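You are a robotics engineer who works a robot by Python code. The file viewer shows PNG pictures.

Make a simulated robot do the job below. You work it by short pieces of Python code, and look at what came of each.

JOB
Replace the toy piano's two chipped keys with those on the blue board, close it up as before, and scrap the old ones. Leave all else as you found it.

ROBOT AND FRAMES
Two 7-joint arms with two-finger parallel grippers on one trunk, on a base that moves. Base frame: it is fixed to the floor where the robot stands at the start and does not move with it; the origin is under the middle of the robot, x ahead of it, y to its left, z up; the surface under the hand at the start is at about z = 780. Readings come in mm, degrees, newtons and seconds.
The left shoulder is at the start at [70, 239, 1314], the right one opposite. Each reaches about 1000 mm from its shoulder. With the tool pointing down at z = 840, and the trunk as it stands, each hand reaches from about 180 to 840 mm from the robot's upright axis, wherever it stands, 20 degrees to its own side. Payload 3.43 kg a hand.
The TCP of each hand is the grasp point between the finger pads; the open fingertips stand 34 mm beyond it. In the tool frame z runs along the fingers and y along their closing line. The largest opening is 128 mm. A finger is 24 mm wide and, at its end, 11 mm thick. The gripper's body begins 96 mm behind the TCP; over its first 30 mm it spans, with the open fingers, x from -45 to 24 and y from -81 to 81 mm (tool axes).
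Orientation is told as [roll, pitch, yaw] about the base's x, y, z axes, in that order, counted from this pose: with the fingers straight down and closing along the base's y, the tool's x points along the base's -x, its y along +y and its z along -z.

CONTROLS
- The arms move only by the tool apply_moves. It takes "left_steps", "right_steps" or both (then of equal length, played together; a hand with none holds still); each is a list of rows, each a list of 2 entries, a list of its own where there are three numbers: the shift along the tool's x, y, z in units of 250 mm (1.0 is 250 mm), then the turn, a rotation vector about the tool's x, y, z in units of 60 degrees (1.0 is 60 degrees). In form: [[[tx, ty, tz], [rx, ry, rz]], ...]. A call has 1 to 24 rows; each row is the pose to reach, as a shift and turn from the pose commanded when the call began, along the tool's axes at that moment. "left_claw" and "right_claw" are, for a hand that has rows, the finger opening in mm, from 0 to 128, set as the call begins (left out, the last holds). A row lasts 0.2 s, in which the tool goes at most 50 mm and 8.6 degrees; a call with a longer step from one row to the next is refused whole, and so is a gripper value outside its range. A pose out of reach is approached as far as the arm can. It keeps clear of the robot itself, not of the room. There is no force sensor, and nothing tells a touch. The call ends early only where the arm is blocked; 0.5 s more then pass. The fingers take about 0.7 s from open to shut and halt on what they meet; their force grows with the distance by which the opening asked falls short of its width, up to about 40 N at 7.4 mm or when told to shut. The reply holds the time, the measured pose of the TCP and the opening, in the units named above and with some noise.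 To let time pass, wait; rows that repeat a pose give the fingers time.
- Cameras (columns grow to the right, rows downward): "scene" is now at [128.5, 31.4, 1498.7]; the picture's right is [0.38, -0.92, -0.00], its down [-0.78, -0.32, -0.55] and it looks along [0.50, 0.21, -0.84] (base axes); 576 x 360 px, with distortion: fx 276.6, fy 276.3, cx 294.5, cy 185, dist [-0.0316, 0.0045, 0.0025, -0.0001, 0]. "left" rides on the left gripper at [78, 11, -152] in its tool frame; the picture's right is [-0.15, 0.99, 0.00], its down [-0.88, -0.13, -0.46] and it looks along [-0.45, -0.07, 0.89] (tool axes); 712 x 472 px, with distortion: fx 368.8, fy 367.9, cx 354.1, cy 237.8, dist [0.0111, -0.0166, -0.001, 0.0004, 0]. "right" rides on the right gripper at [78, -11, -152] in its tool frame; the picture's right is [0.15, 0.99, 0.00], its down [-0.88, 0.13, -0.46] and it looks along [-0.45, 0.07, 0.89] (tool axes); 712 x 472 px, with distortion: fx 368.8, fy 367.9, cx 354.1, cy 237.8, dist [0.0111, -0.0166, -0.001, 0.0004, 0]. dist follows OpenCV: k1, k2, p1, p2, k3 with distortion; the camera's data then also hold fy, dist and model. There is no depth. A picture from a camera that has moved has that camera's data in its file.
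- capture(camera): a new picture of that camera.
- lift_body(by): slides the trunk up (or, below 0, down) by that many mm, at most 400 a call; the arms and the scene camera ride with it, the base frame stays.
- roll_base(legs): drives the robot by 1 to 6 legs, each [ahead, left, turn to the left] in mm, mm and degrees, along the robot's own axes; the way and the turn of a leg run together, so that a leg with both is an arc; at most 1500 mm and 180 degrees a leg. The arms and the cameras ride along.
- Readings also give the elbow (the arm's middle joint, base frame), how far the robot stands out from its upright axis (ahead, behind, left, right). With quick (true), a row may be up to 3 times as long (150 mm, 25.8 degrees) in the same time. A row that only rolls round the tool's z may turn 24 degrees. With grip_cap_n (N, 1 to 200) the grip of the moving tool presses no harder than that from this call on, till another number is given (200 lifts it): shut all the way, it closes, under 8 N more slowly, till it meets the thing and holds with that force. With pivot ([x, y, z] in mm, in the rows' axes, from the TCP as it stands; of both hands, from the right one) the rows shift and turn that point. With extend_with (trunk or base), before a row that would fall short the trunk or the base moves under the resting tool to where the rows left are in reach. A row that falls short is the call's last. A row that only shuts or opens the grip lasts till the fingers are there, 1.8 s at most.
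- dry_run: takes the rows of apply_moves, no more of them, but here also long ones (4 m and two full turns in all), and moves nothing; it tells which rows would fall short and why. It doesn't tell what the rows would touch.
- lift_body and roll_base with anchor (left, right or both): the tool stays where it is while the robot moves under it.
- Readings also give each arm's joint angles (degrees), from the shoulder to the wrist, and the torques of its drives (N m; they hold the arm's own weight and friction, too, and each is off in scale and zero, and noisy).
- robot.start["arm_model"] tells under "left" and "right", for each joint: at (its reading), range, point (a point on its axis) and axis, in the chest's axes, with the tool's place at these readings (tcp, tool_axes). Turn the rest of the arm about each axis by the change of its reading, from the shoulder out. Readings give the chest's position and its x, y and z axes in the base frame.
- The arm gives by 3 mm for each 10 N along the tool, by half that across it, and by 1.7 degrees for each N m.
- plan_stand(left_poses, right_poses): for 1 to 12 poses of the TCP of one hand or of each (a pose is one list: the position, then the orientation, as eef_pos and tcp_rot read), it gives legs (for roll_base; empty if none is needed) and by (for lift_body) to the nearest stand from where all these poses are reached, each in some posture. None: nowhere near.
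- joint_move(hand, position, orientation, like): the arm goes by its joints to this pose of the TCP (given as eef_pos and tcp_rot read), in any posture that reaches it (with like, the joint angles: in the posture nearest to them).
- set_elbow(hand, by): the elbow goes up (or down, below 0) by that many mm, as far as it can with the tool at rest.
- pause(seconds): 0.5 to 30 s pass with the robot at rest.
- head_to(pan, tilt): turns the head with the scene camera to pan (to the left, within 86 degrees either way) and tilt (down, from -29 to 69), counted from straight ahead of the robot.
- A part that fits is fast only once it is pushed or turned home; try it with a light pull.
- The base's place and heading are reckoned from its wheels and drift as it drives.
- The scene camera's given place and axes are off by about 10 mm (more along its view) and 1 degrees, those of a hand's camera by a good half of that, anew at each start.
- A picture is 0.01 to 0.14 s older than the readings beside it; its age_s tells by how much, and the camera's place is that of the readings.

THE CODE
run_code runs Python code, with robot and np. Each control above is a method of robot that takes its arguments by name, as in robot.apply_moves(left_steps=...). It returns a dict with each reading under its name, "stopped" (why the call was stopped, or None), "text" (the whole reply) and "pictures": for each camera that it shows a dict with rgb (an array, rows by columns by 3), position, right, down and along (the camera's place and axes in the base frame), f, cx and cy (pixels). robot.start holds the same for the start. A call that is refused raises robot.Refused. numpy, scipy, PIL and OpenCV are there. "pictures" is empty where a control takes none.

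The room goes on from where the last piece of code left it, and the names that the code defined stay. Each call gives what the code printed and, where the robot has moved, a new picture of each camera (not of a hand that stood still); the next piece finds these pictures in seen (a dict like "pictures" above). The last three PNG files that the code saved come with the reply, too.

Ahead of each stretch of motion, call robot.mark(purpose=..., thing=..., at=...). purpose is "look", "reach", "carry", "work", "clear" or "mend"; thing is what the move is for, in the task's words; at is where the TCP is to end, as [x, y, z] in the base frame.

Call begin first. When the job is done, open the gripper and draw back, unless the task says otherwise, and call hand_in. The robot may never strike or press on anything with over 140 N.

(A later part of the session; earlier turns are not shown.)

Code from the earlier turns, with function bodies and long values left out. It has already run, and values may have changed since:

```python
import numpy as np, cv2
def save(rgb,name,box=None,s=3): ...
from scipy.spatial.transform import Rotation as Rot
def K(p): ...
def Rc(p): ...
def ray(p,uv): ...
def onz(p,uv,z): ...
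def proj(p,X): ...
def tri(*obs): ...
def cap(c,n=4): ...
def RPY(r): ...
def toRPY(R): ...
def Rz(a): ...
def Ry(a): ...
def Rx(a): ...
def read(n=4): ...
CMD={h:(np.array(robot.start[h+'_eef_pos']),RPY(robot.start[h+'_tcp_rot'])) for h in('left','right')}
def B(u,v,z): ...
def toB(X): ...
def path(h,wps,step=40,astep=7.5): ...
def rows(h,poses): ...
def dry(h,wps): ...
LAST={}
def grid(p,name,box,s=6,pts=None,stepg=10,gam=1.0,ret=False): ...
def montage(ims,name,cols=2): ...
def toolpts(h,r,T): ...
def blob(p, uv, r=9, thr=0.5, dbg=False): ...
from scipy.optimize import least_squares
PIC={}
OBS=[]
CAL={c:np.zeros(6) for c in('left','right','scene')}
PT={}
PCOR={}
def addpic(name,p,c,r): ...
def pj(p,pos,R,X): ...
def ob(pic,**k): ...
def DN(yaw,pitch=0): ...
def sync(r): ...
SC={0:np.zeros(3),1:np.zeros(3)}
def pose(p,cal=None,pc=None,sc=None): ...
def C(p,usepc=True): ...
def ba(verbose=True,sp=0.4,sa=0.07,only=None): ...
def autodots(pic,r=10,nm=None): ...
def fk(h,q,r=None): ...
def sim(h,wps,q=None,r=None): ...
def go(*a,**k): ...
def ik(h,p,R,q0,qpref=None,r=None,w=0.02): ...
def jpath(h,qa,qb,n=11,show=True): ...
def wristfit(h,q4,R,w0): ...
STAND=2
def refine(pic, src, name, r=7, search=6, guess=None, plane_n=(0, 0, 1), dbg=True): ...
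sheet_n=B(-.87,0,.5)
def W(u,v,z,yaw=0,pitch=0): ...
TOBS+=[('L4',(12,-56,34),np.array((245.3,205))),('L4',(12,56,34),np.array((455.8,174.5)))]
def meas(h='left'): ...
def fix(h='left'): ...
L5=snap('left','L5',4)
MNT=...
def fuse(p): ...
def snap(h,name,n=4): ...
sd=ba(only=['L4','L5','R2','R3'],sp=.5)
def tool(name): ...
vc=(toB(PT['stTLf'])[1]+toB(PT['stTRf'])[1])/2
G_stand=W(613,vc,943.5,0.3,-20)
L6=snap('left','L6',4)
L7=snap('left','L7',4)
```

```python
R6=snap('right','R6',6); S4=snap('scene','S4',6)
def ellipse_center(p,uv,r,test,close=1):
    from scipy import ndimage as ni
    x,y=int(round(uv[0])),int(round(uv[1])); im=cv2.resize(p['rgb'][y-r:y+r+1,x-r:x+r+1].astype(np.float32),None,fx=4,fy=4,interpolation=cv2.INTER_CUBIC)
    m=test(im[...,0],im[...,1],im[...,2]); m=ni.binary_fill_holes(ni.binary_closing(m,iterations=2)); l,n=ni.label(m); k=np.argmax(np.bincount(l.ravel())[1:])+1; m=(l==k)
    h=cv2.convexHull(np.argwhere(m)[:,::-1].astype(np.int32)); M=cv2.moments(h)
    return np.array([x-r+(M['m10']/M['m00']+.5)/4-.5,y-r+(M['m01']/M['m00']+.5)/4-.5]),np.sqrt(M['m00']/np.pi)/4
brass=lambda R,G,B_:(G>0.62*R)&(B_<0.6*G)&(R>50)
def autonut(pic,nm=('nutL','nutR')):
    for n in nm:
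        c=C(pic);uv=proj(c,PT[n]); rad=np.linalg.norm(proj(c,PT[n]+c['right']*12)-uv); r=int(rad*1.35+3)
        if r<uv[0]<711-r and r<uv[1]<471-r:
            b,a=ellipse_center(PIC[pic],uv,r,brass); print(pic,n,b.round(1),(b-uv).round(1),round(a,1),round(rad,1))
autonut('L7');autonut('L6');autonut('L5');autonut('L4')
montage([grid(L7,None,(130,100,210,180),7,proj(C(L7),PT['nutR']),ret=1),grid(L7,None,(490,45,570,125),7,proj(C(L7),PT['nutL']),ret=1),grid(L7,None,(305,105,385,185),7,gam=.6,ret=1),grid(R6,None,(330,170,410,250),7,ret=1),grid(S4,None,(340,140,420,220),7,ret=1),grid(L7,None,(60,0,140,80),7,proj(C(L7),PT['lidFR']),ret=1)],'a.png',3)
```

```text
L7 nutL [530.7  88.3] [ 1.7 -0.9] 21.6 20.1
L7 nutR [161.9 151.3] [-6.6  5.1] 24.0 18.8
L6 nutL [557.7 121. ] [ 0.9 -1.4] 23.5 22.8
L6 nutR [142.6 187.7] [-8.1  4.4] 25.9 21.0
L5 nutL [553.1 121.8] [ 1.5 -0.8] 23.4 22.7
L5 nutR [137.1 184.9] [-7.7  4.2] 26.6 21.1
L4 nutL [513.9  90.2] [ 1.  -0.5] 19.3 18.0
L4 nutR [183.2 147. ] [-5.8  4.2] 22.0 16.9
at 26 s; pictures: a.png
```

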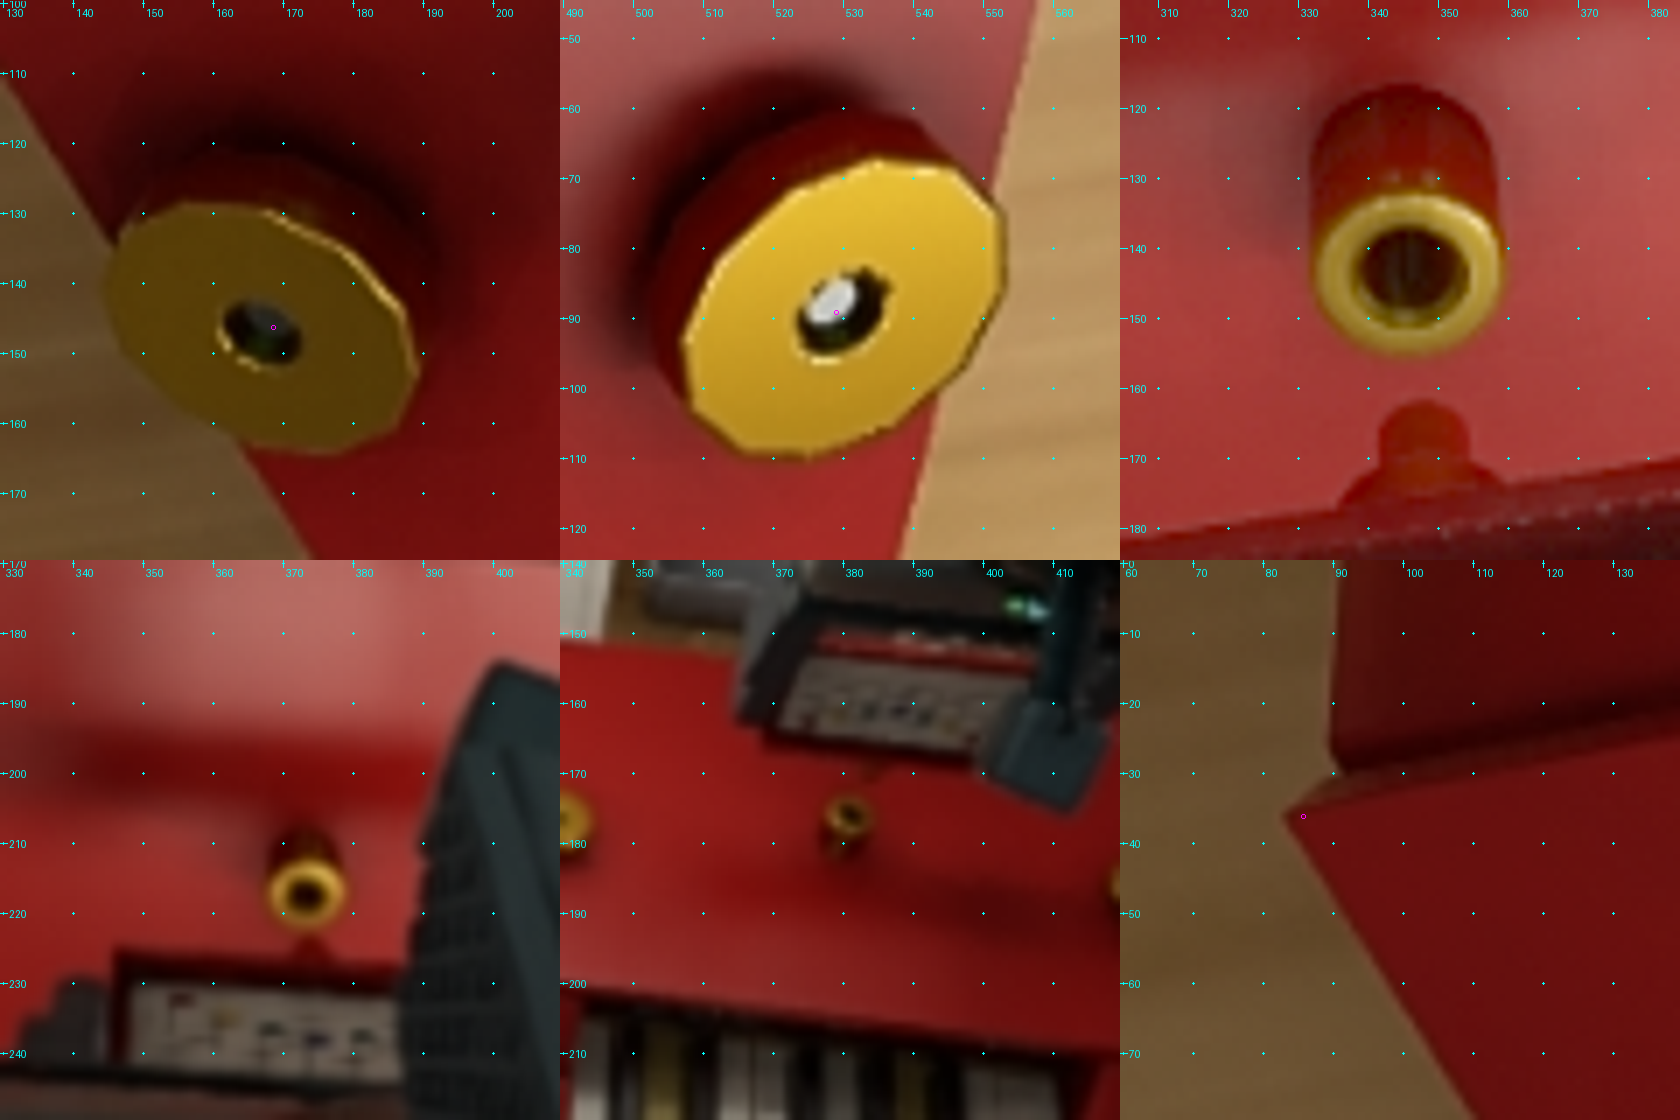

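```python
INT={c:np.zeros(4) for c in CAL}
for p in PIC.values(): p.setdefault('K0',(p['f'],p['fy'],p['cx'],p['cy'],np.array(p['dist'],float)))
def withK(p,k):
    p.setdefault('K0',(p['f'],p['fy'],p['cx'],p['cy'],np.array(p['dist'],float)))
    f,fy,cx,cy,d=p['K0']; q=dict(p); d=d.copy(); d[0]+=k[3]/100; q.update(f=f*(1+k[0]/100),fy=fy*(1+k[0]/100),cx=cx+k[1],cy=cy+k[2],dist=d); return q
def C(p,usepc=True):
    if isinstance(p,str): p=PIC[p]
    pos,R=pose(p,None,PCOR.get(p['name']) if usepc else None,SC[p['stand']]); q=withK(p,INT[p['cam']]); q.update(position=pos,right=R[0],down=R[1],along=R[2]); return q
def ba(verbose=True,sp=0.5,sa=0.06,only=None):
    from scipy.sparse import lil_matrix
    cnt={}
    for o in OBS: cnt[o[1]]=cnt.get(o[1],0)+1
    obs=[o for o in OBS if cnt[o[1]]>1]; pn=sorted({o[1] for o in obs}); pics=sorted({o[0] for o in obs}); cams=['left','right','scene']
    st=[s for s in SC if s!=STAND]; SC[STAND]=np.zeros(3)
    X0=[PT[n] if n in PT else tri(*[(C(PIC[o[0]]),o[2]) for o in obs if o[1]==n])[0] for n in pn]
    a0=32+3*len(st); a1=a0+6*len(pics)
    x=np.concatenate([CAL[c] for c in cams]+[[11.8,34]]+[INT[c] for c in cams]+[SC[s] for s in st]+[PCOR.get(k,np.zeros(6)) for k in pics]+X0)
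    by={k:(np.array([pn.index(o[1]) for o in obs if o[0]==k]),np.array([o[2] for o in obs if o[0]==k])) for k in pics}
    blocks=[]
    for i,k in enumerate(pics):
        p=PIC[k]; ci=cams.index(p['cam']); si=st.index(p['stand']) if p['stand'] in st else None
        idx=list(range(6*ci,6*ci+6))+list(range(20+4*ci,24+4*ci))+list(range(a0+6*i,a0+6*i+6))+(list(range(32+3*si,35+3*si)) if si is not None else [])
        def fn(x,p=p,k=k,ci=ci,i=i,si=si):
            return (pj(withK(p,x[20+4*ci:24+4*ci]),*pose(p,x[6*ci:6*ci+6],x[a0+6*i:a0+6*i+6],None if si is None else x[32+3*si:35+3*si]),x[a1:].reshape(-1,3)[by[k][0]])-by[k][1]).ravel()/0.35
        blocks.append((fn,idx,by[k][0]))
    for k,T,uv in TOBS:
        p=PIC[k]; ci=cams.index(p['cam'])
        def fn(x,p=p,T=T,uv=uv,ci=ci):
            return (pj(withK(p,x[20+4*ci:24+4*ci]),*pose(p,x[6*ci:6*ci+6]),p['tp']+p['tR']@np.array([T[0]/12*x[18],T[1],x[19]]))[0]-uv)/0.5
        blocks.append((fn,list(range(6*ci,6*ci+6))+list(range(20+4*ci,24+4*ci))+[18,19],None))
    sig=np.concatenate([[.6,.6,.6,5,5,7]*2,[1,1,1,10,10,15],[.4,.4],[.6,2,2,.5]*3,[4,4,.4]*len(st),([sa]*3+[sp]*3)*len(pics),[1e4]*(3*len(pn))]); mu=np.zeros(len(x)); mu[18:20]=[12,34]; mu[a1:]=x[a1:]
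    for it in range(6):
        H=np.diag(1/sig**2); g=(x-mu)/sig**2; cost=0;nres=0
        for fn,idx,pi in blocks:
            r0=fn(x); J=np.zeros((len(r0),len(x)))
            for j in idx:
                y=x.copy(); y[j]+=1e-3; J[:,j]=(fn(y)-r0)/1e-3
            if pi is not None:
                for a in range(3):
                    y=x.copy(); y[a1+a::3]+=1e-3; d=(fn(y)-r0)/1e-3
                    for m,j in enumerate(pi): J[2*m:2*m+2,a1+3*j+a]=d[2*m:2*m+2]
            w=1/np.sqrt(1+(r0/2.)**2); H+=J.T@(J*w[:,None]); g+=J.T@(w*r0); cost+=(w*r0**2).sum(); nres+=len(r0)
        dx=np.linalg.solve(H,-g); x=x+dx
        if np.abs(dx).max()<.02: break
    sd=np.sqrt(np.diag(np.linalg.inv(H)))
    for i,c in enumerate(cams): CAL[c]=x[6*i:6*i+6]; INT[c]=x[20+4*i:24+4*i]
    for i,s in enumerate(st): SC[s]=x[32+3*i:35+3*i]
    for i,k in enumerate(pics): PCOR[k]=x[a0+6*i:a0+6*i+6]
    X=x[a1:].reshape(-1,3)
    for n,xx in zip(pn,X): PT[n]=xx
    if verbose:
        for i,c in enumerate(cams): print(c,CAL[c].round(2),'+-',sd[6*i:6*i+6].round(2),INT[c].round(2),'+-',sd[20+4*i:24+4*i].round(2))
        print('tip',x[18:20].round(2),'chi2',round(cost,1),nres-3*len(pn),{k:v.round(2).tolist() for k,v in SC.items()})
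    for k in pics:
        if not(verbose and not only) and not(only and k in only): continue
        e=proj(C(k),X[by[k][0]]).reshape(-1,2)-by[k][1]; print(k,'rms',np.sqrt((e**2).mean()).round(2),'pc',PCOR[k].round(2),[(pn[j],ee.round(1).tolist()) for j,ee in zip(by[k][0],e) if np.abs(ee).max()>.9])
    return dict(zip(pn,sd[a1:].reshape(-1,3)))
ob('L7',nutR=(166.6,146.7),nutL=(530.2,88.4),lidFR=(82.6,36),knob=(345.8,143.6)); ob('R6',knob=(373.3,217.2)); ob('S4',knob=(380.8,176))
ob('L5',nutL=(552.5,122),nutR=(144.3,180.8)); ob('L4',nutL=(513.5,90.2))
autodots('R6',6);autodots('S4',4)
for n in('pTL','pTR','pBL','stTLf','stTRf'): refine('L6','L5',n,r=5,plane_n=B(1,0,0),dbg=False)
ob('L6',nutL=(557.1,121.2))
sd=ba()
def show(*ns):
    for n in ns: print(n,toB(PT[n]).round(1),sd[n].round(1))
show('nutL','nutR','knob','sock','stTLf','stTRf','stTLb','lidFL','lidFR','lidBL','lidBR','red','pink')
```

```text
red [-0.1  0.4]; yel [-0.1  0.4]; grn [-0.2  0.4]; teal [-0.2  0.5]; pur [-0.2  0.4]; pink [-0.4  0.5]; 
red [0.1 0.3]; yel [0.2 0.2]; grn [0.2 0.3]; teal [0.2 0.2]; pur [0.2 0.3]; pink [0.2 0.3]; 
left [ 0.8   0.15 -0.18  1.6  -2.88  2.34] +- [0.14 0.1  0.06 0.5  0.53 0.76] [-0.82 -1.66 -0.11 -0.11] +- [0.27 0.97 1.01 0.2 ]
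right [-0.86  0.02  0.08  3.74  2.05 10.12] +- [0.17 0.14 0.07 0.3  0.36 0.77] [-0.64  0.86 -0.77 -0.52] +- [0.26 0.95 1.16 0.28]
scene [-0.47 -0.37 -1.44  3.63  1.49 -6.2 ] +- [0.33 0.25 0.13 3.19 3.96 4.87] [-0.09  0.88 -0.24 -0.34] +- [0.55 1.61 1.46 0.45]
tip [11.65 33.73] chi2 150.1 309 {0: [2.16, -0.24, 0.02], 1: [2.12, 0.33, -0.0], 2: [0.0, 0.0, 0.0]}
L0 rms 0.28 pc [ 0.04  0.    0.02  0.22 -0.09  0.4 ] [('stTRb', [1.0, 0.3])]
L1 rms 0.07 pc [ 0.   -0.03 -0.01 -0.16  0.03 -0.25] []
L2 rms 0.24 pc [ 0.02 -0.01  0.01 -0.23 -0.08  0.1 ] []
L3 rms 0.1 pc [ 0.03  0.02  0.    0.21 -0.29  0.16] []
L4 rms 0.25 pc [ 0.01 -0.   -0.02  0.32 -0.24 -0.45] []
L5 rms 0.24 pc [-0.07  0.   -0.01 -0.79  0.29  0.62] []
L6 rms 0.22 pc [-0.    0.01  0.01 -0.13  0.24  0.25] []
L7 rms 0.13 pc [-0.02 -0.    0.02  0.33  0.06 -0.88] []
R0 rms 0.32 pc [-0.01  0.03 -0.02  0.15  0.05  0.08] [('pTL', [-1.0, -0.6])]
R2 rms 0.43 pc [ 0.01  0.08  0.01  0.91 -0.3  -0.25] [('ledgeR', [-0.5, -1.9])]
R3 rms 0.35 pc [ 0.01 -0.02 -0.   -0.04  0.62  0.43] []
R4 rms 0.06 pc [ 0.02 -0.08  0.01 -0.51 -0.15 -0.14] []
R5 rms 0.09 pc [ 0.03 -0.03  0.   -0.22 -0.17 -0.02] []
R6 rms 0.07 pc [-0.   -0.01  0.   -0.06  0.02 -0.05] []
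S0 rms 0.21 pc [-0.   -0.05  0.01 -0.18  0.   -0.17] []
S2 rms 0.21 pc [ 0.01 -0.01  0.01 -0.1  -0.08  0.07] []
S3 rms 0.08 pc [ 0.    0.03 -0.01  0.15  0.01  0.06] []
S4 rms 0.05 pc [-0.01  0.03 -0.01  0.13  0.06  0.04] []
nutL [604.5 -48.1 886.7] [0.4 0.4 0.6]
nutR [ 604.  -274.5  886.7] [0.5 0.4 0.8]
knob [ 621.  -161.4  888.5] [2.1 0.5 3.2]
sock [859.  425.6 802.7] [1.4 2.  2. ]
stTLf [ 617.7 -117.1  950.7] [0.5 0.3 0.6]
stTRf [ 617.1 -206.7  950.9] [0.5 0.3 0.6]
stTLb [ 621.3 -117.2  951.3] [0.5 0.3 0.6]
lidFL [540.  -30.6 871.5] [0.5 0.5 0.8]
lidFR [ 539.3 -291.4  873. ] [0.5 0.5 0.9]
lidBL [710.7 -31.1 872. ] [0.6 0.5 0.8]
lidBR [ 708.2 -291.5  873.4] [0.9 0.6 1. ]
red [477.2 -78.2 824.6] [0.4 0.5 0.9]
pink [ 476.8 -244.3  823.9] [0.4 0.4 0.8]
at 26 s; pictures: none, as the robot has not moved
```

```python
def onu(c,uv,u):
    o,d=ray(c,uv); o=toB(o);d=toB(d); return o+d*(u-o[0])/d[0]
print('peg tip',onu(C('L7'),(348,166.5),620),'knob',onu(C('L7'),(345.8,143.6),620),'tool',toB(tool('L7')[0]), toB(tool('L6')[0]))
t6,R6t=tool('L6'); knob0=B(*onu(C('L7'),(345.8,143.6),620))
seat=R6t.T@(knob0-t6); print('seat in tool',seat)
def place(pt,local,R): return (np.array(pt)-R@local,R)
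Rh=Rz(-30)@R6t
w1=[W(640,-100,1000,0,-20),W(700,330,985,-20,-20),place(PT['sock']+B(-60,15,75),seat,Rh)]
w2=[place(PT['sock']+[0,0,30],seat,Rh)]
sim('left',w1+w2); dry('left',w1+w2+[place(PT['sock'],seat,Rh)])
CMD['left']=tool('L7')
r=go(left=w1,step=45)
L8=snap('left','L8')
print(proj(C(L8),PT['sock']))
```

```text
peg tip [ 620.         -160.99672941  914.46697281] knob [ 620.         -161.3495538   890.07121936] tool [ 612.74751526 -161.29548561  979.85925136] [ 612.19828893 -161.44411431  943.37334937]
seat in tool [10.77306892  0.179867   52.78163824]
left elbow v extreme 583.0 worst swivel 584.0 miss 0.0 dist 709.0 q end [  66.   57.  -82.   56.  -86.   54. -172.]
left hand would fall short: row 3, 4, 5 (row 3: joint 7 at its end (1 is at the shoulder); short by 66.0 mm and 5.0 degrees; another posture of the arm reaches the last pose; with extend_with the robot looks for a place from which the rows are in reach)
left t 31.0 B [758.3 402.6 947.2] rpy [0.3, -20.4, -13.2] err(B) [-33.9 -41.8  16.2] aerr [ 0.2 -0.6  4. ] gap 89.5 q [96.4, 70.7, -121.8, 91.2, -92.1, 44.1, -171.4]
elbows B [ 407.  569. 1315.] [ 158. -368. 1708.] chest [32.7, 16.5, 1315.0]
[428.4197394  166.00733549]
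at 31 s; pictures: scene, left
```

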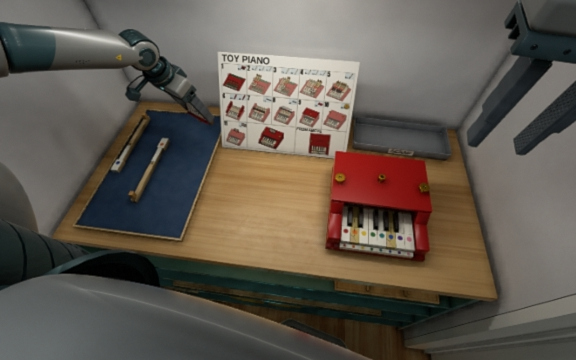

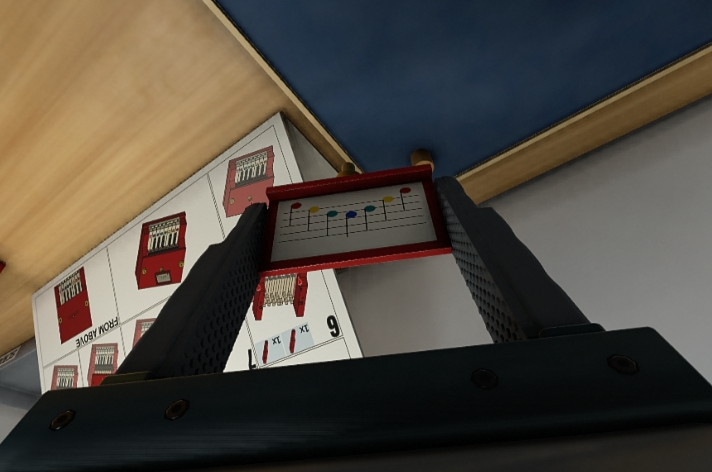

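```python
print(LAST['text'][-600:])
def swivel_scan(h,p,R,q0=None,zs=range(-250,200,50)):
    q=np.array(LAST[h+'_joint angles'] if q0 is None else q0,float); out=[]
    for dz in sorted(zs,reverse=True):
        def f(q):
            t,Rt,pts,_=fk(h,q); return np.r_[(p-t),np.degrees(Rot.from_matrix(R@Rt.T).as_rotvec())*3,(pts[3][2]-(pts[1][2]*.42+pts[5][2]*.58)-dz)*.05]
        s=least_squares(f,q); pts=fk(h,s.x)[2]
        if np.linalg.norm(s.fun)<1: q=s.x; print('  dz',dz,'q',s.x.round(),'elbow',toB(pts[3]).round())
for yaw in(-30,-20):
    print(yaw); swivel_scan('left',*place(PT['sock'],seat,Rz(yaw)@R6t),zs=range(-150,151,50))
```

```text
t_eef_pos: [448.7, -101.3, 1285.6]
right_tcp_rot: [-0.1, -5.9, 8.3]
right_finger_gap: 44.0
right_joint angles: [164.1, 15.9, -142.5, 128.6, 145.5, -47.5, 49.0]
right_joint torques: [12.12, -1.13, 2.13, -6.95, 0.02, 0.1, -0.07]
right_elbow: [236.8, -322.4, 1708.1]
left joints allow a turn about the tool's z of: [0.0, -340.0]
trunk travel left (down, up): [-795.0, 145.0]
robot x, y, heading: [28.8, 13.1, 0.1]
stands out: [653.0, 299.0, 710.0, 413.0]
chest position: [32.7, 16.5, 1315.0]
chest axes: [[1.0, 0.0019, -0.003], [-0.0019, 1.0, -0.0017], [0.003, 0.0017, 1.0]]
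head pan, tilt: [22.4, 56.7]
-30
  dz 150 q [  94.   34. -182.   52.   30.   32. -256.] elbow [ 553.  381. 1310.]
  dz 100 q [  88.   19. -218.   52.   80.   49. -273.] elbow [ 575.  293. 1278.]
  dz 50 q [  80.   12. -241.   52.  103.   62. -273.] elbow [ 572.  252. 1228.]
  dz 0 q [  71.    9. -260.   52.  122.   72. -268.] elbow [ 559.  237. 1178.]
  dz -50 q [  62.    9. -280.   52.  140.   81. -261.] elbow [ 538.  242. 1128.]
  dz -100 q [  52.   14. -304.   52.  164.   87. -248.] elbow [ 507.  275. 1078.]
-20
  dz 150 q [  96.   33. -183.   56.   30.   26. -246.] elbow [ 555.  375. 1321.]
  dz 100 q [  87.   51. -135.   56.  -53.   32. -197.] elbow [ 504.  470. 1278.]
  dz 50 q [  72.   55. -101.   56.  -81.   43. -189.] elbow [ 476.  495. 1228.]
  dz 0 q [  57.   55.  -70.   56.  -98.   54. -189.] elbow [ 456.  497. 1178.]
  dz -50 q [  45.   50.  -42.   56. -114.   65. -192.] elbow [ 443.  481. 1128.]
  dz -100 q [  39.   41.  -14.   56. -133.   76. -200.] elbow [ 439.  441. 1078.]
  dz -150 q [  41.   23.   25.   56. -167.   87. -219.] elbow [ 461.  340. 1039.]
at 31 s; pictures: none, as the robot has not moved
```

```python
print({k:v for k,v in LAST.items() if k not in('text','pictures') and 'right' not in k})
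fix()
def check(h,poses):
    # dry run on a thinned copy of the path
    idx=sorted(set(np.linspace(0,len(poses)-1,min(len(poses),24)).round().astype(int)))
    t=robot.dry_run(**{h+'_steps':rows(h,[poses[i] for i in idx])})['text']
    if 'every row is in reach' not in t: raise RuntimeError(t)
def play(poses,lc=None,quiet=False,h='left',chk=True,**kw):
    if chk: check(h,poses)
    n=len(poses); nch=int(np.ceil(n/24)); size=int(np.ceil(n/nch))
    for i in range(0,n,size):
        a=dict(kw); a[h+'_steps']=rows(h,poses[i:i+size])
        if i==0 and lc is not None: a[h+'_claw']=lc
        r=robot.apply_moves(**a); LAST.clear(); LAST.update(r); CMD[h]=poses[i:i+size][-1]
        e=np.array(r[h+'_eef_pos'])-CMD[h][0]
        if r['stopped'] or np.linalg.norm(e)>12:
            print('STOPPED/short',e,r['text']); fix(h); raise RuntimeError('stopped')
    if not quiet:
        p,R=meas(h)
        print('t',r['t'],'B',toB(p).round(1),'rpy',r[h+'_tcp_rot'],'err',toB(e).round(1),np.degrees(Rot.from_matrix(R@CMD[h][1].T).as_rotvec()).round(1),'gap',r[h+'_finger_gap'],'q',r[h+'_joint angles'],'elb',toB(r[h+'_elbow']).round(),'tq',r[h+'_joint torques'])
    return r
def mv(wps,lc=None,step=45,astep=8,hold=0,**kw):
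    ps=path('left',wps,step,astep); return play(ps+[ps[-1]]*hold,lc,**kw)
def rollposes(ang,dz=0,per=23,start=None):
    p,R=start or CMD['left']; n=int(np.ceil(abs(ang)/per))
    return [(p+np.array([0,0,dz*i/n]),R@Rz(ang*i/n)) for i in range(1,n+1)]
Rh=Rz(-36)@R6t
ps=rollposes(-320)
w=[place(PT['sock']+B(-45,20,50),seat,Rh)]
check('left',ps+w+[place(PT['sock']+[0,0,25],seat,Rh),place(PT['sock'],seat,Rh)])
play(ps)
mv(w)
L9=snap('left','L9'); print(proj(C(L9),PT['sock']))
```

```text
{'stopped': None, 't': 31.0, 'left_eef_pos': [647.3, 564.0, 947.2], 'left_tcp_rot': [0.3, -20.4, -13.2], 'left_finger_gap': 89.5, 'left_joint angles': [96.4, 70.7, -121.8, 91.2, -92.1, 44.1, -171.4], 'left_joint torques': [20.22, -4.99, 10.92, 3.57, 0.14, -0.28, 0.68], 'left_elbow': [267.2, 646.8, 1315.1], 'left hand out of reach, approached as far as the arm can': 'row 15 (row 15: joint 7 at its end (1 is at the shoulder); short by 16.0 mm and 1.0 degrees)', "left joints allow a turn about the tool's z of": [0.0, -340.0], 'trunk travel left (down, up)': [-795.0, 145.0], 'robot x, y, heading': [28.8, 13.1, 0.1], 'stands out': [653.0, 299.0, 710.0, 413.0], 'chest position': [32.7, 16.5, 1315.0], 'chest axes': [[1.0, 0.0019, -0.003], [-0.0019, 1.0, -0.0017], [0.003, 0.0017, 1.0]], 'head pan, tilt': [22.4, 56.7]}
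Traceback (most recent call last):
  File "code34", line 31, in <module>
    check('left',ps+w+[place(PT['sock']+[0,0,25],seat,Rh),place(PT['sock'],seat,Rh)])
    ~~~~~^^^^^^^^^^^^^^^^^^^^^^^^^^^^^^^^^^^^^^^^^^^^^^^^^^^^^^^^^^^^^^^^^^^^^^^^^^^^
  File "code34", line 8, in check
    if 'every row is in reach' not in t: raise RuntimeError(t)
                                         ^^^^^^^^^^^^^^^^^^^^^
RuntimeError: left hand would fall short: row 8, 9, 10, 11, 12, 13, 14, 15, 16, 17 (row 8: joint 7 at its end (1 is at the shoulder); short by 1.0 mm and 177.0 degrees; another posture of the arm reaches the last pose; with extend_with the robot looks for a place from which the rows are in reach)
at 31 s; pictures: scene
```

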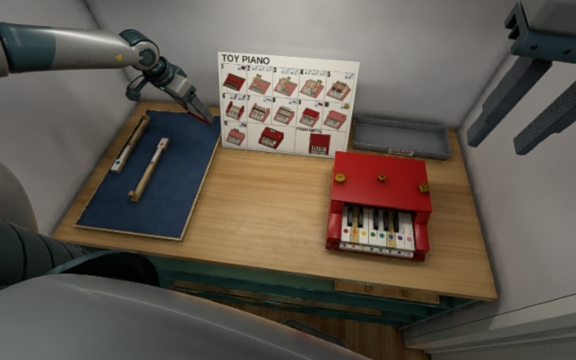

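```python
def rows(h,poses):
    p0,R0_=CMD[h]; out=[]; prev=np.zeros(3)
    for p,R in poses:
        rv=np.degrees(Rot.from_matrix(R0_.T@R).as_rotvec()); a=np.linalg.norm(rv)
        if a>1e-6:
            alt=rv*(a-360)/a
            if np.linalg.norm(alt-prev)<np.linalg.norm(rv-prev): rv=alt
        prev=rv; out.append([list(map(float,R0_.T@(p-p0)/250)),list(map(float,rv/60))])
    return out
ps=rollposes(-320)
w=[place(PT['sock']+B(-45,20,50),seat,Rh)]
keep=CMD['left']; CMD['left']=ps[-1]; q=np.array(LAST['left_joint angles']); q[6]+=320
sim('left',w+[place(PT['sock'],seat,Rh)],q); CMD['left']=keep
play(ps)
mv(w)
L9=snap('left','L9'); print(proj(C(L9),PT['sock']))
```

```text
left elbow v extreme 565.0 worst swivel 575.0 miss 0.0 dist 724.0 q end [  77.   53. -113.   49.  -59.   43.  141.]
t 35.0 B [758.4 404.8 947.1] rpy [13.6, -15.0, -54.7] err [ 0.1  2.2 -0.1] [0.2 0.2 0.3] gap 89.5 q [95.4, 70.9, -120.4, 90.8, -92.1, 44.6, 148.1] elb [ 406.  575. 1315.] tq [20.47, -4.77, 11.48, 3.4, 0.13, -0.27, 0.6]
t 36.4 B [808.9 452.2 904.5] rpy [-0.3, -19.8, -22.8] err [ 1.3  2.2 -1.5] [-0.2  0.1  0.2] gap 89.5 q [85.6, 64.1, -116.3, 67.5, -68.7, 43.3, 151.6] elb [ 446.  539. 1286.] tq [22.71, 0.37, 9.41, 2.58, 0.38, -0.41, 0.7]
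[365.54305524 187.14513726]
at 36 s; pictures: scene, left
```

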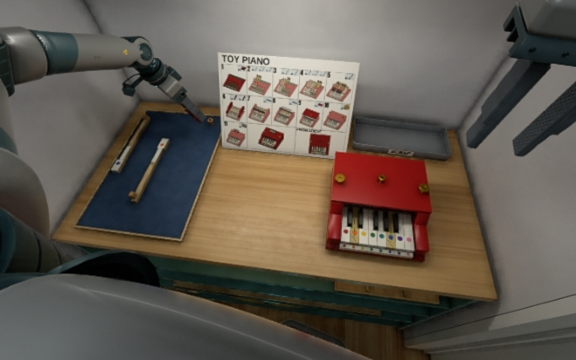

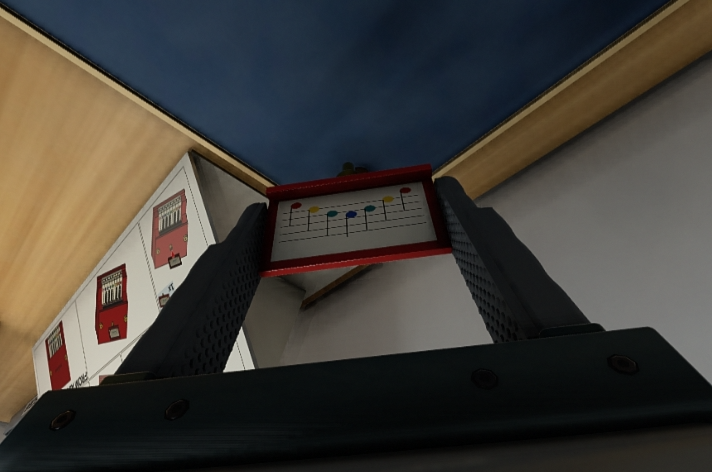

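```python
fix(); mv([place(PT['sock']+[0,0,38],seat,Rh)],step=25)
L10=snap('left','L10',6); S5=snap('scene','S5',6)
montage([grid(L10,None,(300,100,400,200),8,proj(C(L10),PT['sock']),gam=.5,ret=1),grid(L8,None,(380,120,480,220),8,proj(C(L8),PT['sock']),gam=.5,ret=1),grid(L10,None,(60,60,260,260),4,proj(C(L10),[PT['shBL'],PT['s5']]),gam=.7,ret=1),grid(L8,None,(120,90,320,290),4,proj(C(L8),[PT['shBL'],PT['s5'],PT['s4']]),gam=.7,ret=1)],'a.png')
```

```text
t 38.3 B [852.7 430.5 893.7] rpy [-0.3, -19.8, -22.9] err [ 0.1  0.5 -0.3] [-0.2  0.1  0.1] gap 89.5 q [81.7, 56.5, -113.2, 56.0, -63.9, 45.3, 146.7] elb [ 483.  500. 1266.] tq [24.75, 0.83, 9.0, 1.76, 0.52, -0.26, 0.63]
at 38 s; pictures: scene, left, a.png
```

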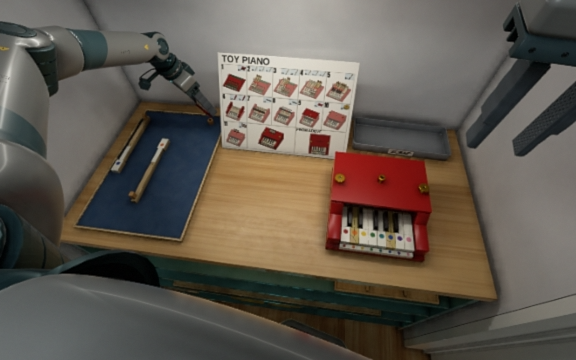

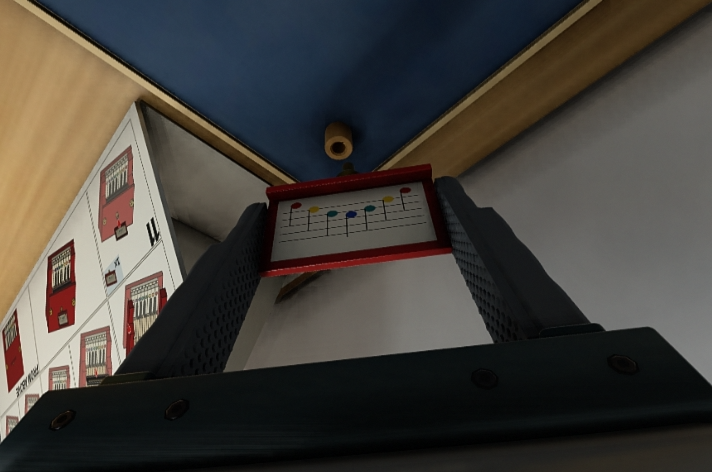

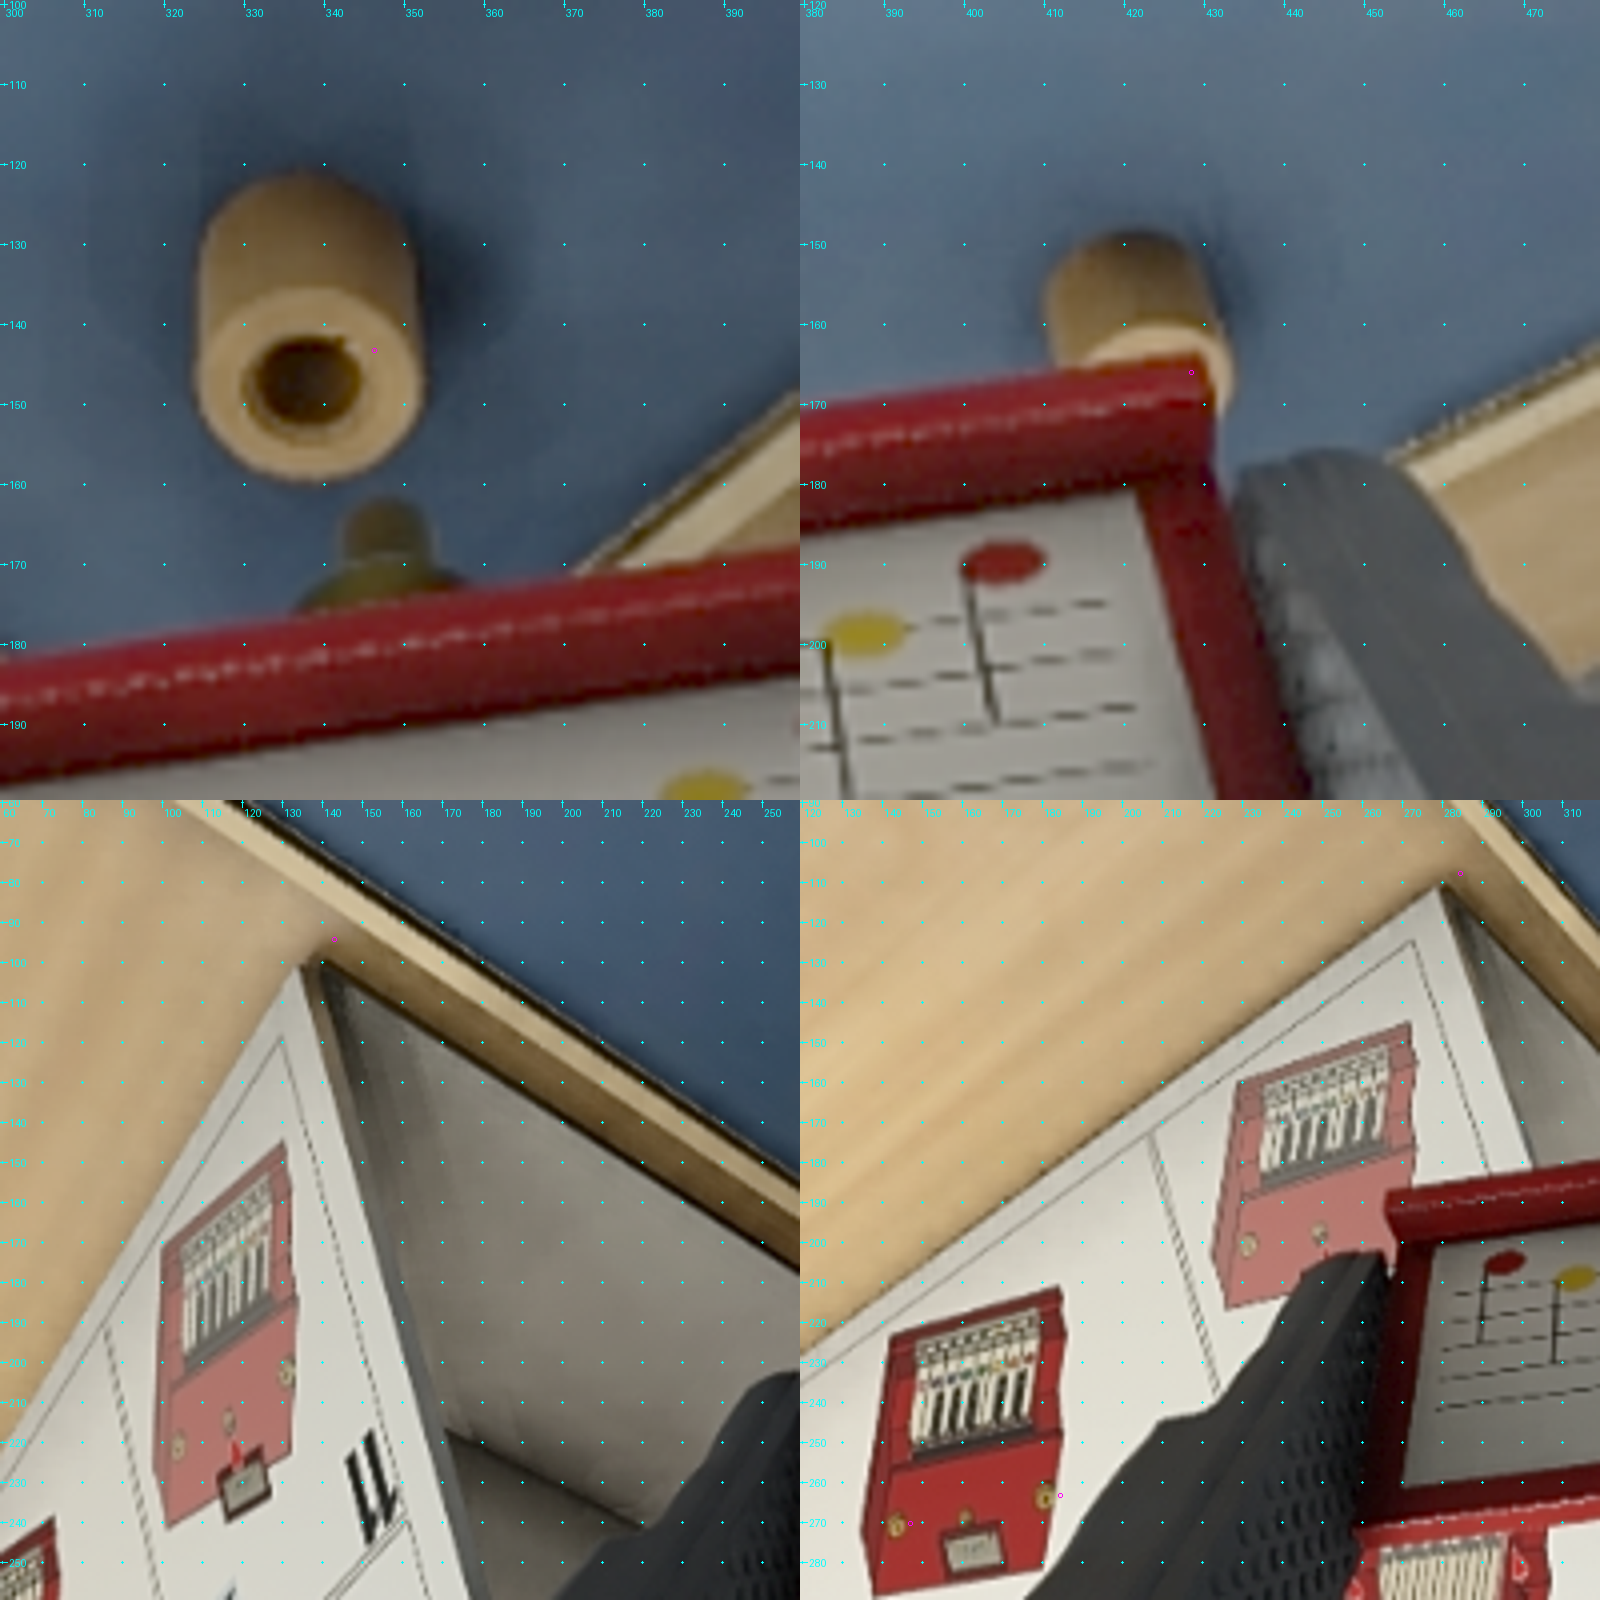

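```python
ob('L10',sock=(338.2,147.3),shBL=(133.6,100.5)); ob('L8',sock=(423.7,168.5),shBL=(278.5,111),s4=(143.5,270.5),s5=(181,263.7))
ob('L2',shBL=(449.3,5.5))
refine('L9','L10','shBL',r=6,search=10,plane_n=sheet_n)
for pic in('L9','L10'):
    for n in('s4','s5'): refine(pic,'L8',n,r=6,search=10,plane_n=sheet_n)
sd=ba(only=['L0','L1','L2','L3','L8','L9','L10','L5','L7'])
show('sock','shBL','knob','nutL','nutR')
t,R=tool('L10'); print('seat now',toB(t+R@seat))
for z in(799,801,803,805): print(toB(onz(C('L10'),(338.2,147.3),z)))
```

```text
L9 shBL [-7.5   3.75] 0.97; L9 s4 [-4.   0.5] 0.97; L9 s5 [-4.25  0.5 ] 0.99; L10 s4 [-5.25  1.  ] 0.96; L10 s5 [-5.    1.25] 0.99; left [ 0.7   0.23 -0.13  1.92 -3.02  1.32] +- [0.13 0.08 0.05 0.47 0.46 0.7 ] [-0.45 -1.64 -1.1   0.03] +- [0.24 0.92 0.92 0.18]
right [-0.79  0.01  0.15  3.67  2.02  9.75] +- [0.17 0.14 0.06 0.3  0.35 0.76] [-0.55  0.73 -0.48 -0.61] +- [0.26 0.95 1.15 0.26]
scene [-0.37 -0.43 -1.42  3.2   2.55 -5.59] +- [0.32 0.25 0.12 3.11 3.9  4.84] [ 0.03  0.79  0.7  -0.3 ] +- [0.55 1.61 1.43 0.45]
tip [11.67 33.58] chi2 164.7 333 {0: [1.85, -0.12, -0.01], 1: [2.02, 0.7, -0.07], 2: [0.0, 0.0, 0.0]}
L0 rms 0.28 pc [ 0.06 -0.01  0.05  0.1  -0.12  0.21] [('stTRb', [0.9, 0.4])]
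L1 rms 0.09 pc [-0.01 -0.03 -0.01 -0.26 -0.04 -0.25] []
L10 rms 0.21 pc [-0.01 -0.   -0.03 -0.08  0.5   0.14] []
L2 rms 0.25 pc [ 0.04 -0.02  0.04 -0.1  -0.38 -0.22] [('s7', [0.9, 0.5])]
L3 rms 0.11 pc [ 0.03  0.01  0.03  0.   -0.61  0.16] []
L5 rms 0.24 pc [-0.08  0.   -0.01 -0.75  0.24  0.7 ] []
L7 rms 0.13 pc [-0.02 -0.    0.02  0.31  0.1  -0.86] []
L8 rms 0.21 pc [ 0.03 -0.   -0.05  0.09  0.14 -0.03] []
L9 rms 0.12 pc [ 0.02  0.03 -0.01  0.44 -0.19  0.2 ] []
sock [856.  421.6 805.7] [0.6 0.5 0.9]
shBL [750.6 348.8 785.8] [0.4 0.5 0.7]
knob [ 620.4 -161.4  889.5] [2.  0.5 3.2]
nutL [604.1 -48.4 887.3] [0.4 0.4 0.6]
nutR [ 603.7 -274.3  887.5] [0.5 0.4 0.8]
seat now [858.8507386  426.63856188 840.78049364]
[859.13430285 418.48597703 799.        ]
[858.17882345 419.42009787 801.        ]
[857.22334404 420.35421872 803.        ]
[856.26786464 421.28833956 805.        ]
at 38 s; pictures: none, as the robot has not moved
```

```python
CMD['left']=tool('L10'); mv([place(PT['sock']+[0,0,18],seat,Rh)],step=12)
L11=snap('left','L11',6)
grid(L11,'a.png',(310,120,390,190),12,proj(C(L11),PT['sock']),gam=.5)
print(proj(C(L11),PT['sock']))
```

```text
t 39.2 B [848.9 425.7 877.7] rpy [-0.2, -19.8, -22.9] err [-0.8 -0.5  0.7] [-0.1  0.1  0.1] gap 89.5 q [80.1, 56.0, -113.2, 56.0, -63.8, 43.6, 146.9] elb [ 481.  497. 1260.] tq [24.33, 1.33, 9.08, 1.95, 0.55, -0.26, 0.48]
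[348.17499006 160.62304154]
at 39 s; pictures: scene, left, a.png
```

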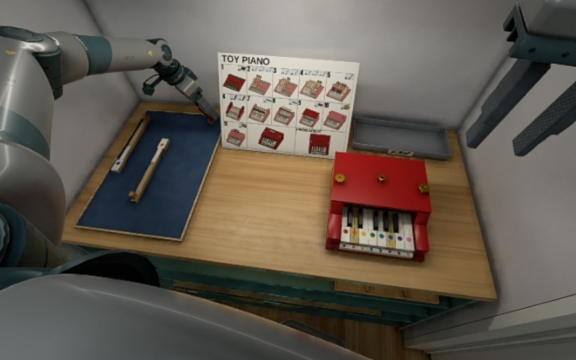

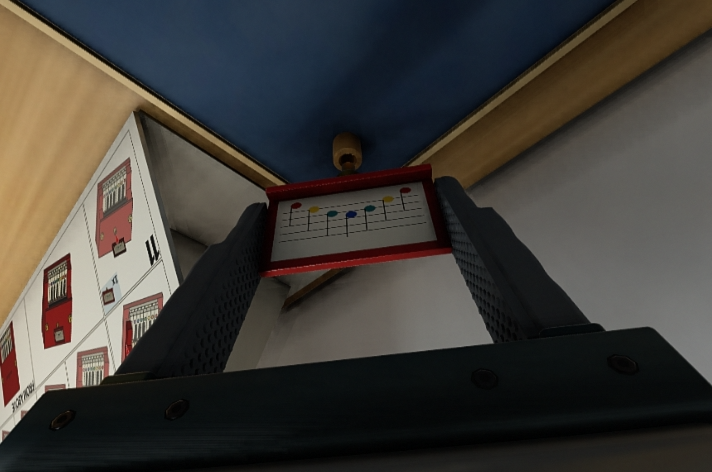

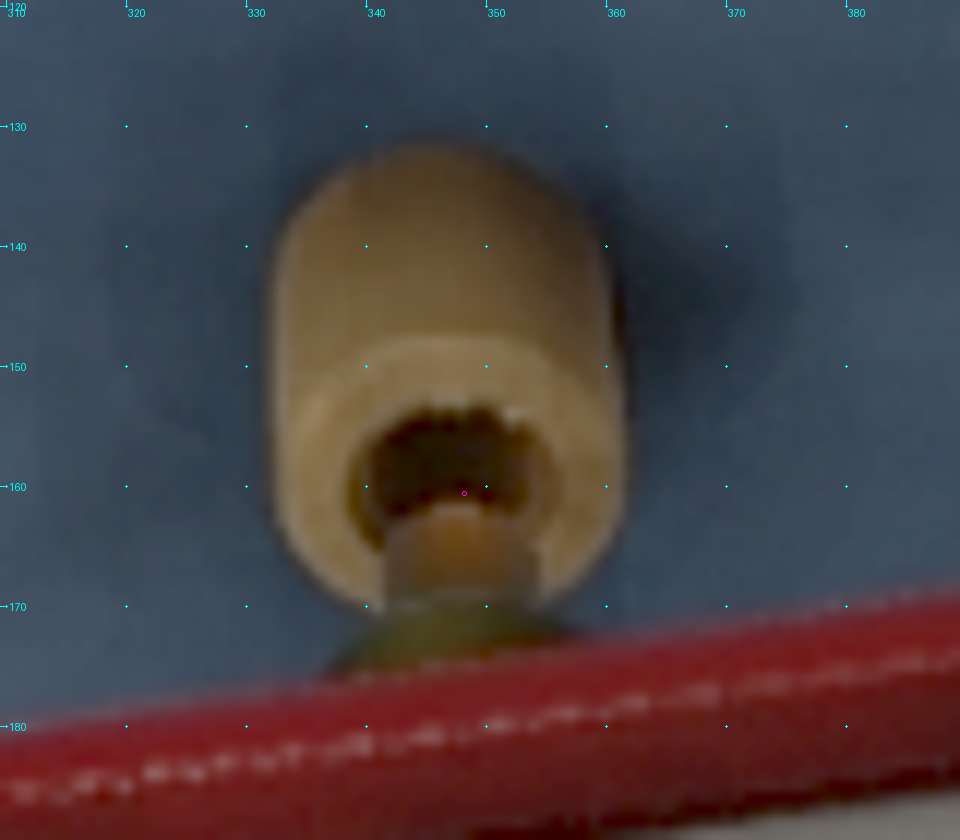

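```python
ob('L11',sock=(347.2,159.8))
refine('L11','L10','shBL',r=6,plane_n=sheet_n)
for n in('s4','s5'): refine('L11','L10',n,r=6,plane_n=sheet_n)
sd=ba(False,only=['L11']); show('sock')
t,R=tool('L11'); print('seat now',toB(t+R@seat))
CMD['left']=(t,R); mv([place(PT['sock']+[0,0,13],seat,Rh),place(PT['sock']+[0,0,0.5],seat,Rh)],step=4.5)
L12=snap('left','L12',4)
grid(L12,'a.png',(250,120,450,280),6,proj(C(L12),PT['sock']),gam=.5)
```

```text
L11 shBL [-1.25 -1.  ] 0.99; L11 s4 [-1.   -0.75] 0.99; L11 s5 [-1. -1.] 0.99; L11 rms 0.07 pc [ 0.01  0.02 -0.03  0.38  0.17  0.21] []
sock [855.8 421.6 805.7] [0.6 0.4 0.9]
seat now [855.89680972 421.99746995 825.39593722]
t 40.6 B [849.8 424.8 858. ] rpy [0.3, -20.2, -23.5] err [ 0.4 -1.2 -1.5] [ 0.2 -0.4 -0.3] gap 89.5 q [77.5, 55.1, -112.2, 54.5, -62.9, 41.6, 145.0] elb [ 483.  493. 1247.] tq [23.48, 3.51, 6.7, 2.59, 0.39, 0.56, 0.69]
at 41 s; pictures: scene, left, a.png
```

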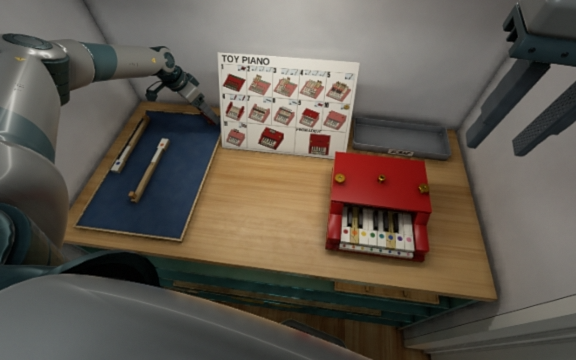

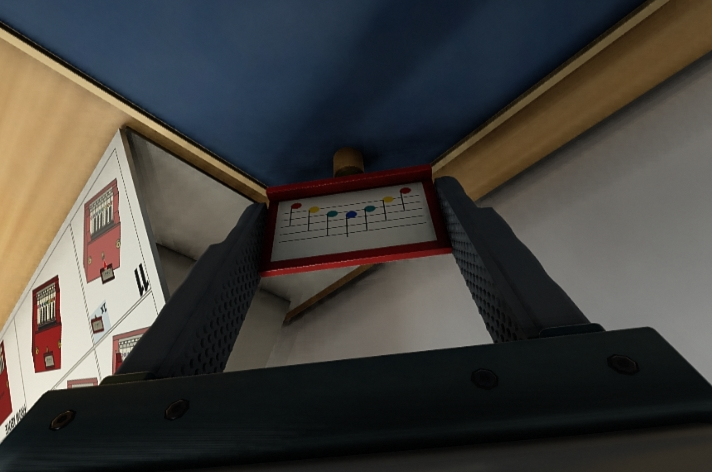

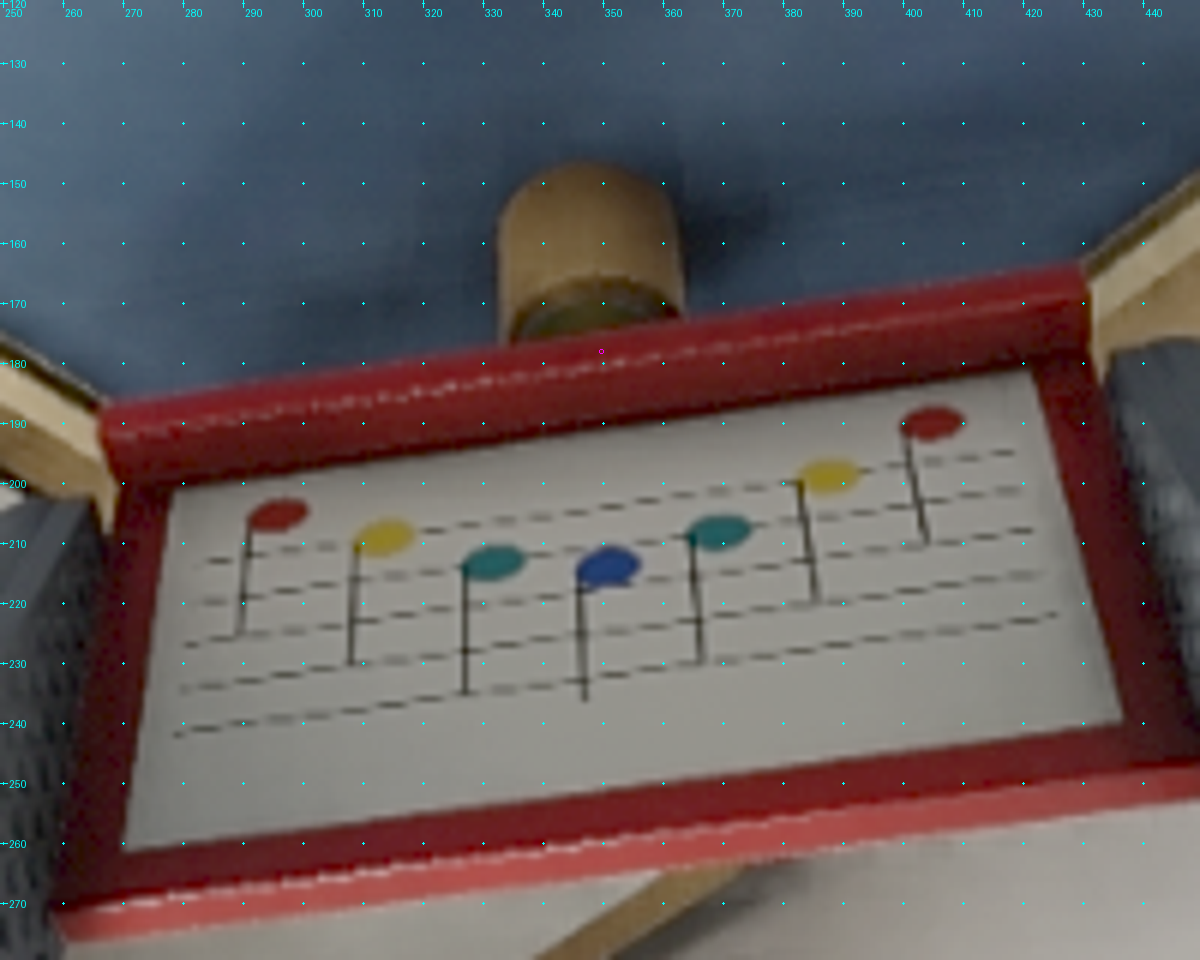

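```python
c=C('L7')
for uv in[(535,67),(546,69.3),(552.5,76),(553,86),(547.5,97),(537.5,105.5),(525.5,109.8),(514.5,109),(508,102.5),(506.7,93),(511.5,82),(522,72)]:
    d=toB(onz(c,uv,PT['nutL'][2])-PT['nutL']); print(np.hypot(*d[:2]).round(1),(np.degrees(np.arctan2(d[1],d[0]))%30).round(),end=' | ')
print()
H_stand=CMD['left']; H_meas=meas()
robot.mark(purpose='clear',thing='music stand in its holder',at=list(H_stand[0]-H_stand[1][:,2]*70))
mv([H_stand],lc=106)
p,R=H_stand
mv([(p-R[:,2]*65,R)],step=33)
L13=snap('left','L13',3)
nl=toB(PT['nutL'])
w=[W(720,380,950,-55,-10),W(640,150,975,-110,0),W(nl[0],nl[1],965,-150,0)]
sim('left',w)
```

```text
12.6 29.0 | 12.3 26.0 | 12.9 25.0 | 13.5 27.0 | 14.0 28.0 | 14.0 30.0 | 13.8 0.0 | 13.8 0.0 | 13.5 1.0 | 13.4 2.0 | 13.1 3.0 | 12.8 1.0 | 
t 41.2 B [847.9 424.6 858.7] rpy [0.3, -19.6, -23.6] err [-1.6 -1.5 -0.8] [ 0.4  0.1 -0.4] gap 105.7 q [77.7, 54.8, -112.6, 54.2, -63.1, 42.2, 145.2] elb [ 483.  491. 1247.] tq [24.84, 1.9, 8.51, 1.36, 0.46, -0.17, 0.68]
t 42.3 B [830.3 435.3 919.4] rpy [0.1, -19.7, -23.5] err [-1.4 -3.8 -1.2] [ 0.2  0.1 -0.4] gap 105.7 q [88.8, 61.2, -118.8, 65.5, -67.2, 44.6, 151.7] elb [ 457.  524. 1291.] tq [23.15, -1.16, 9.52, 1.93, 0.4, -0.33, 0.76]
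left elbow v extreme 556.0 worst swivel 569.0 miss 0.0 dist 664.0 q end [  98.   21. -119.  102.  -88.   63.  122.]
at 42 s; pictures: scene, left
```

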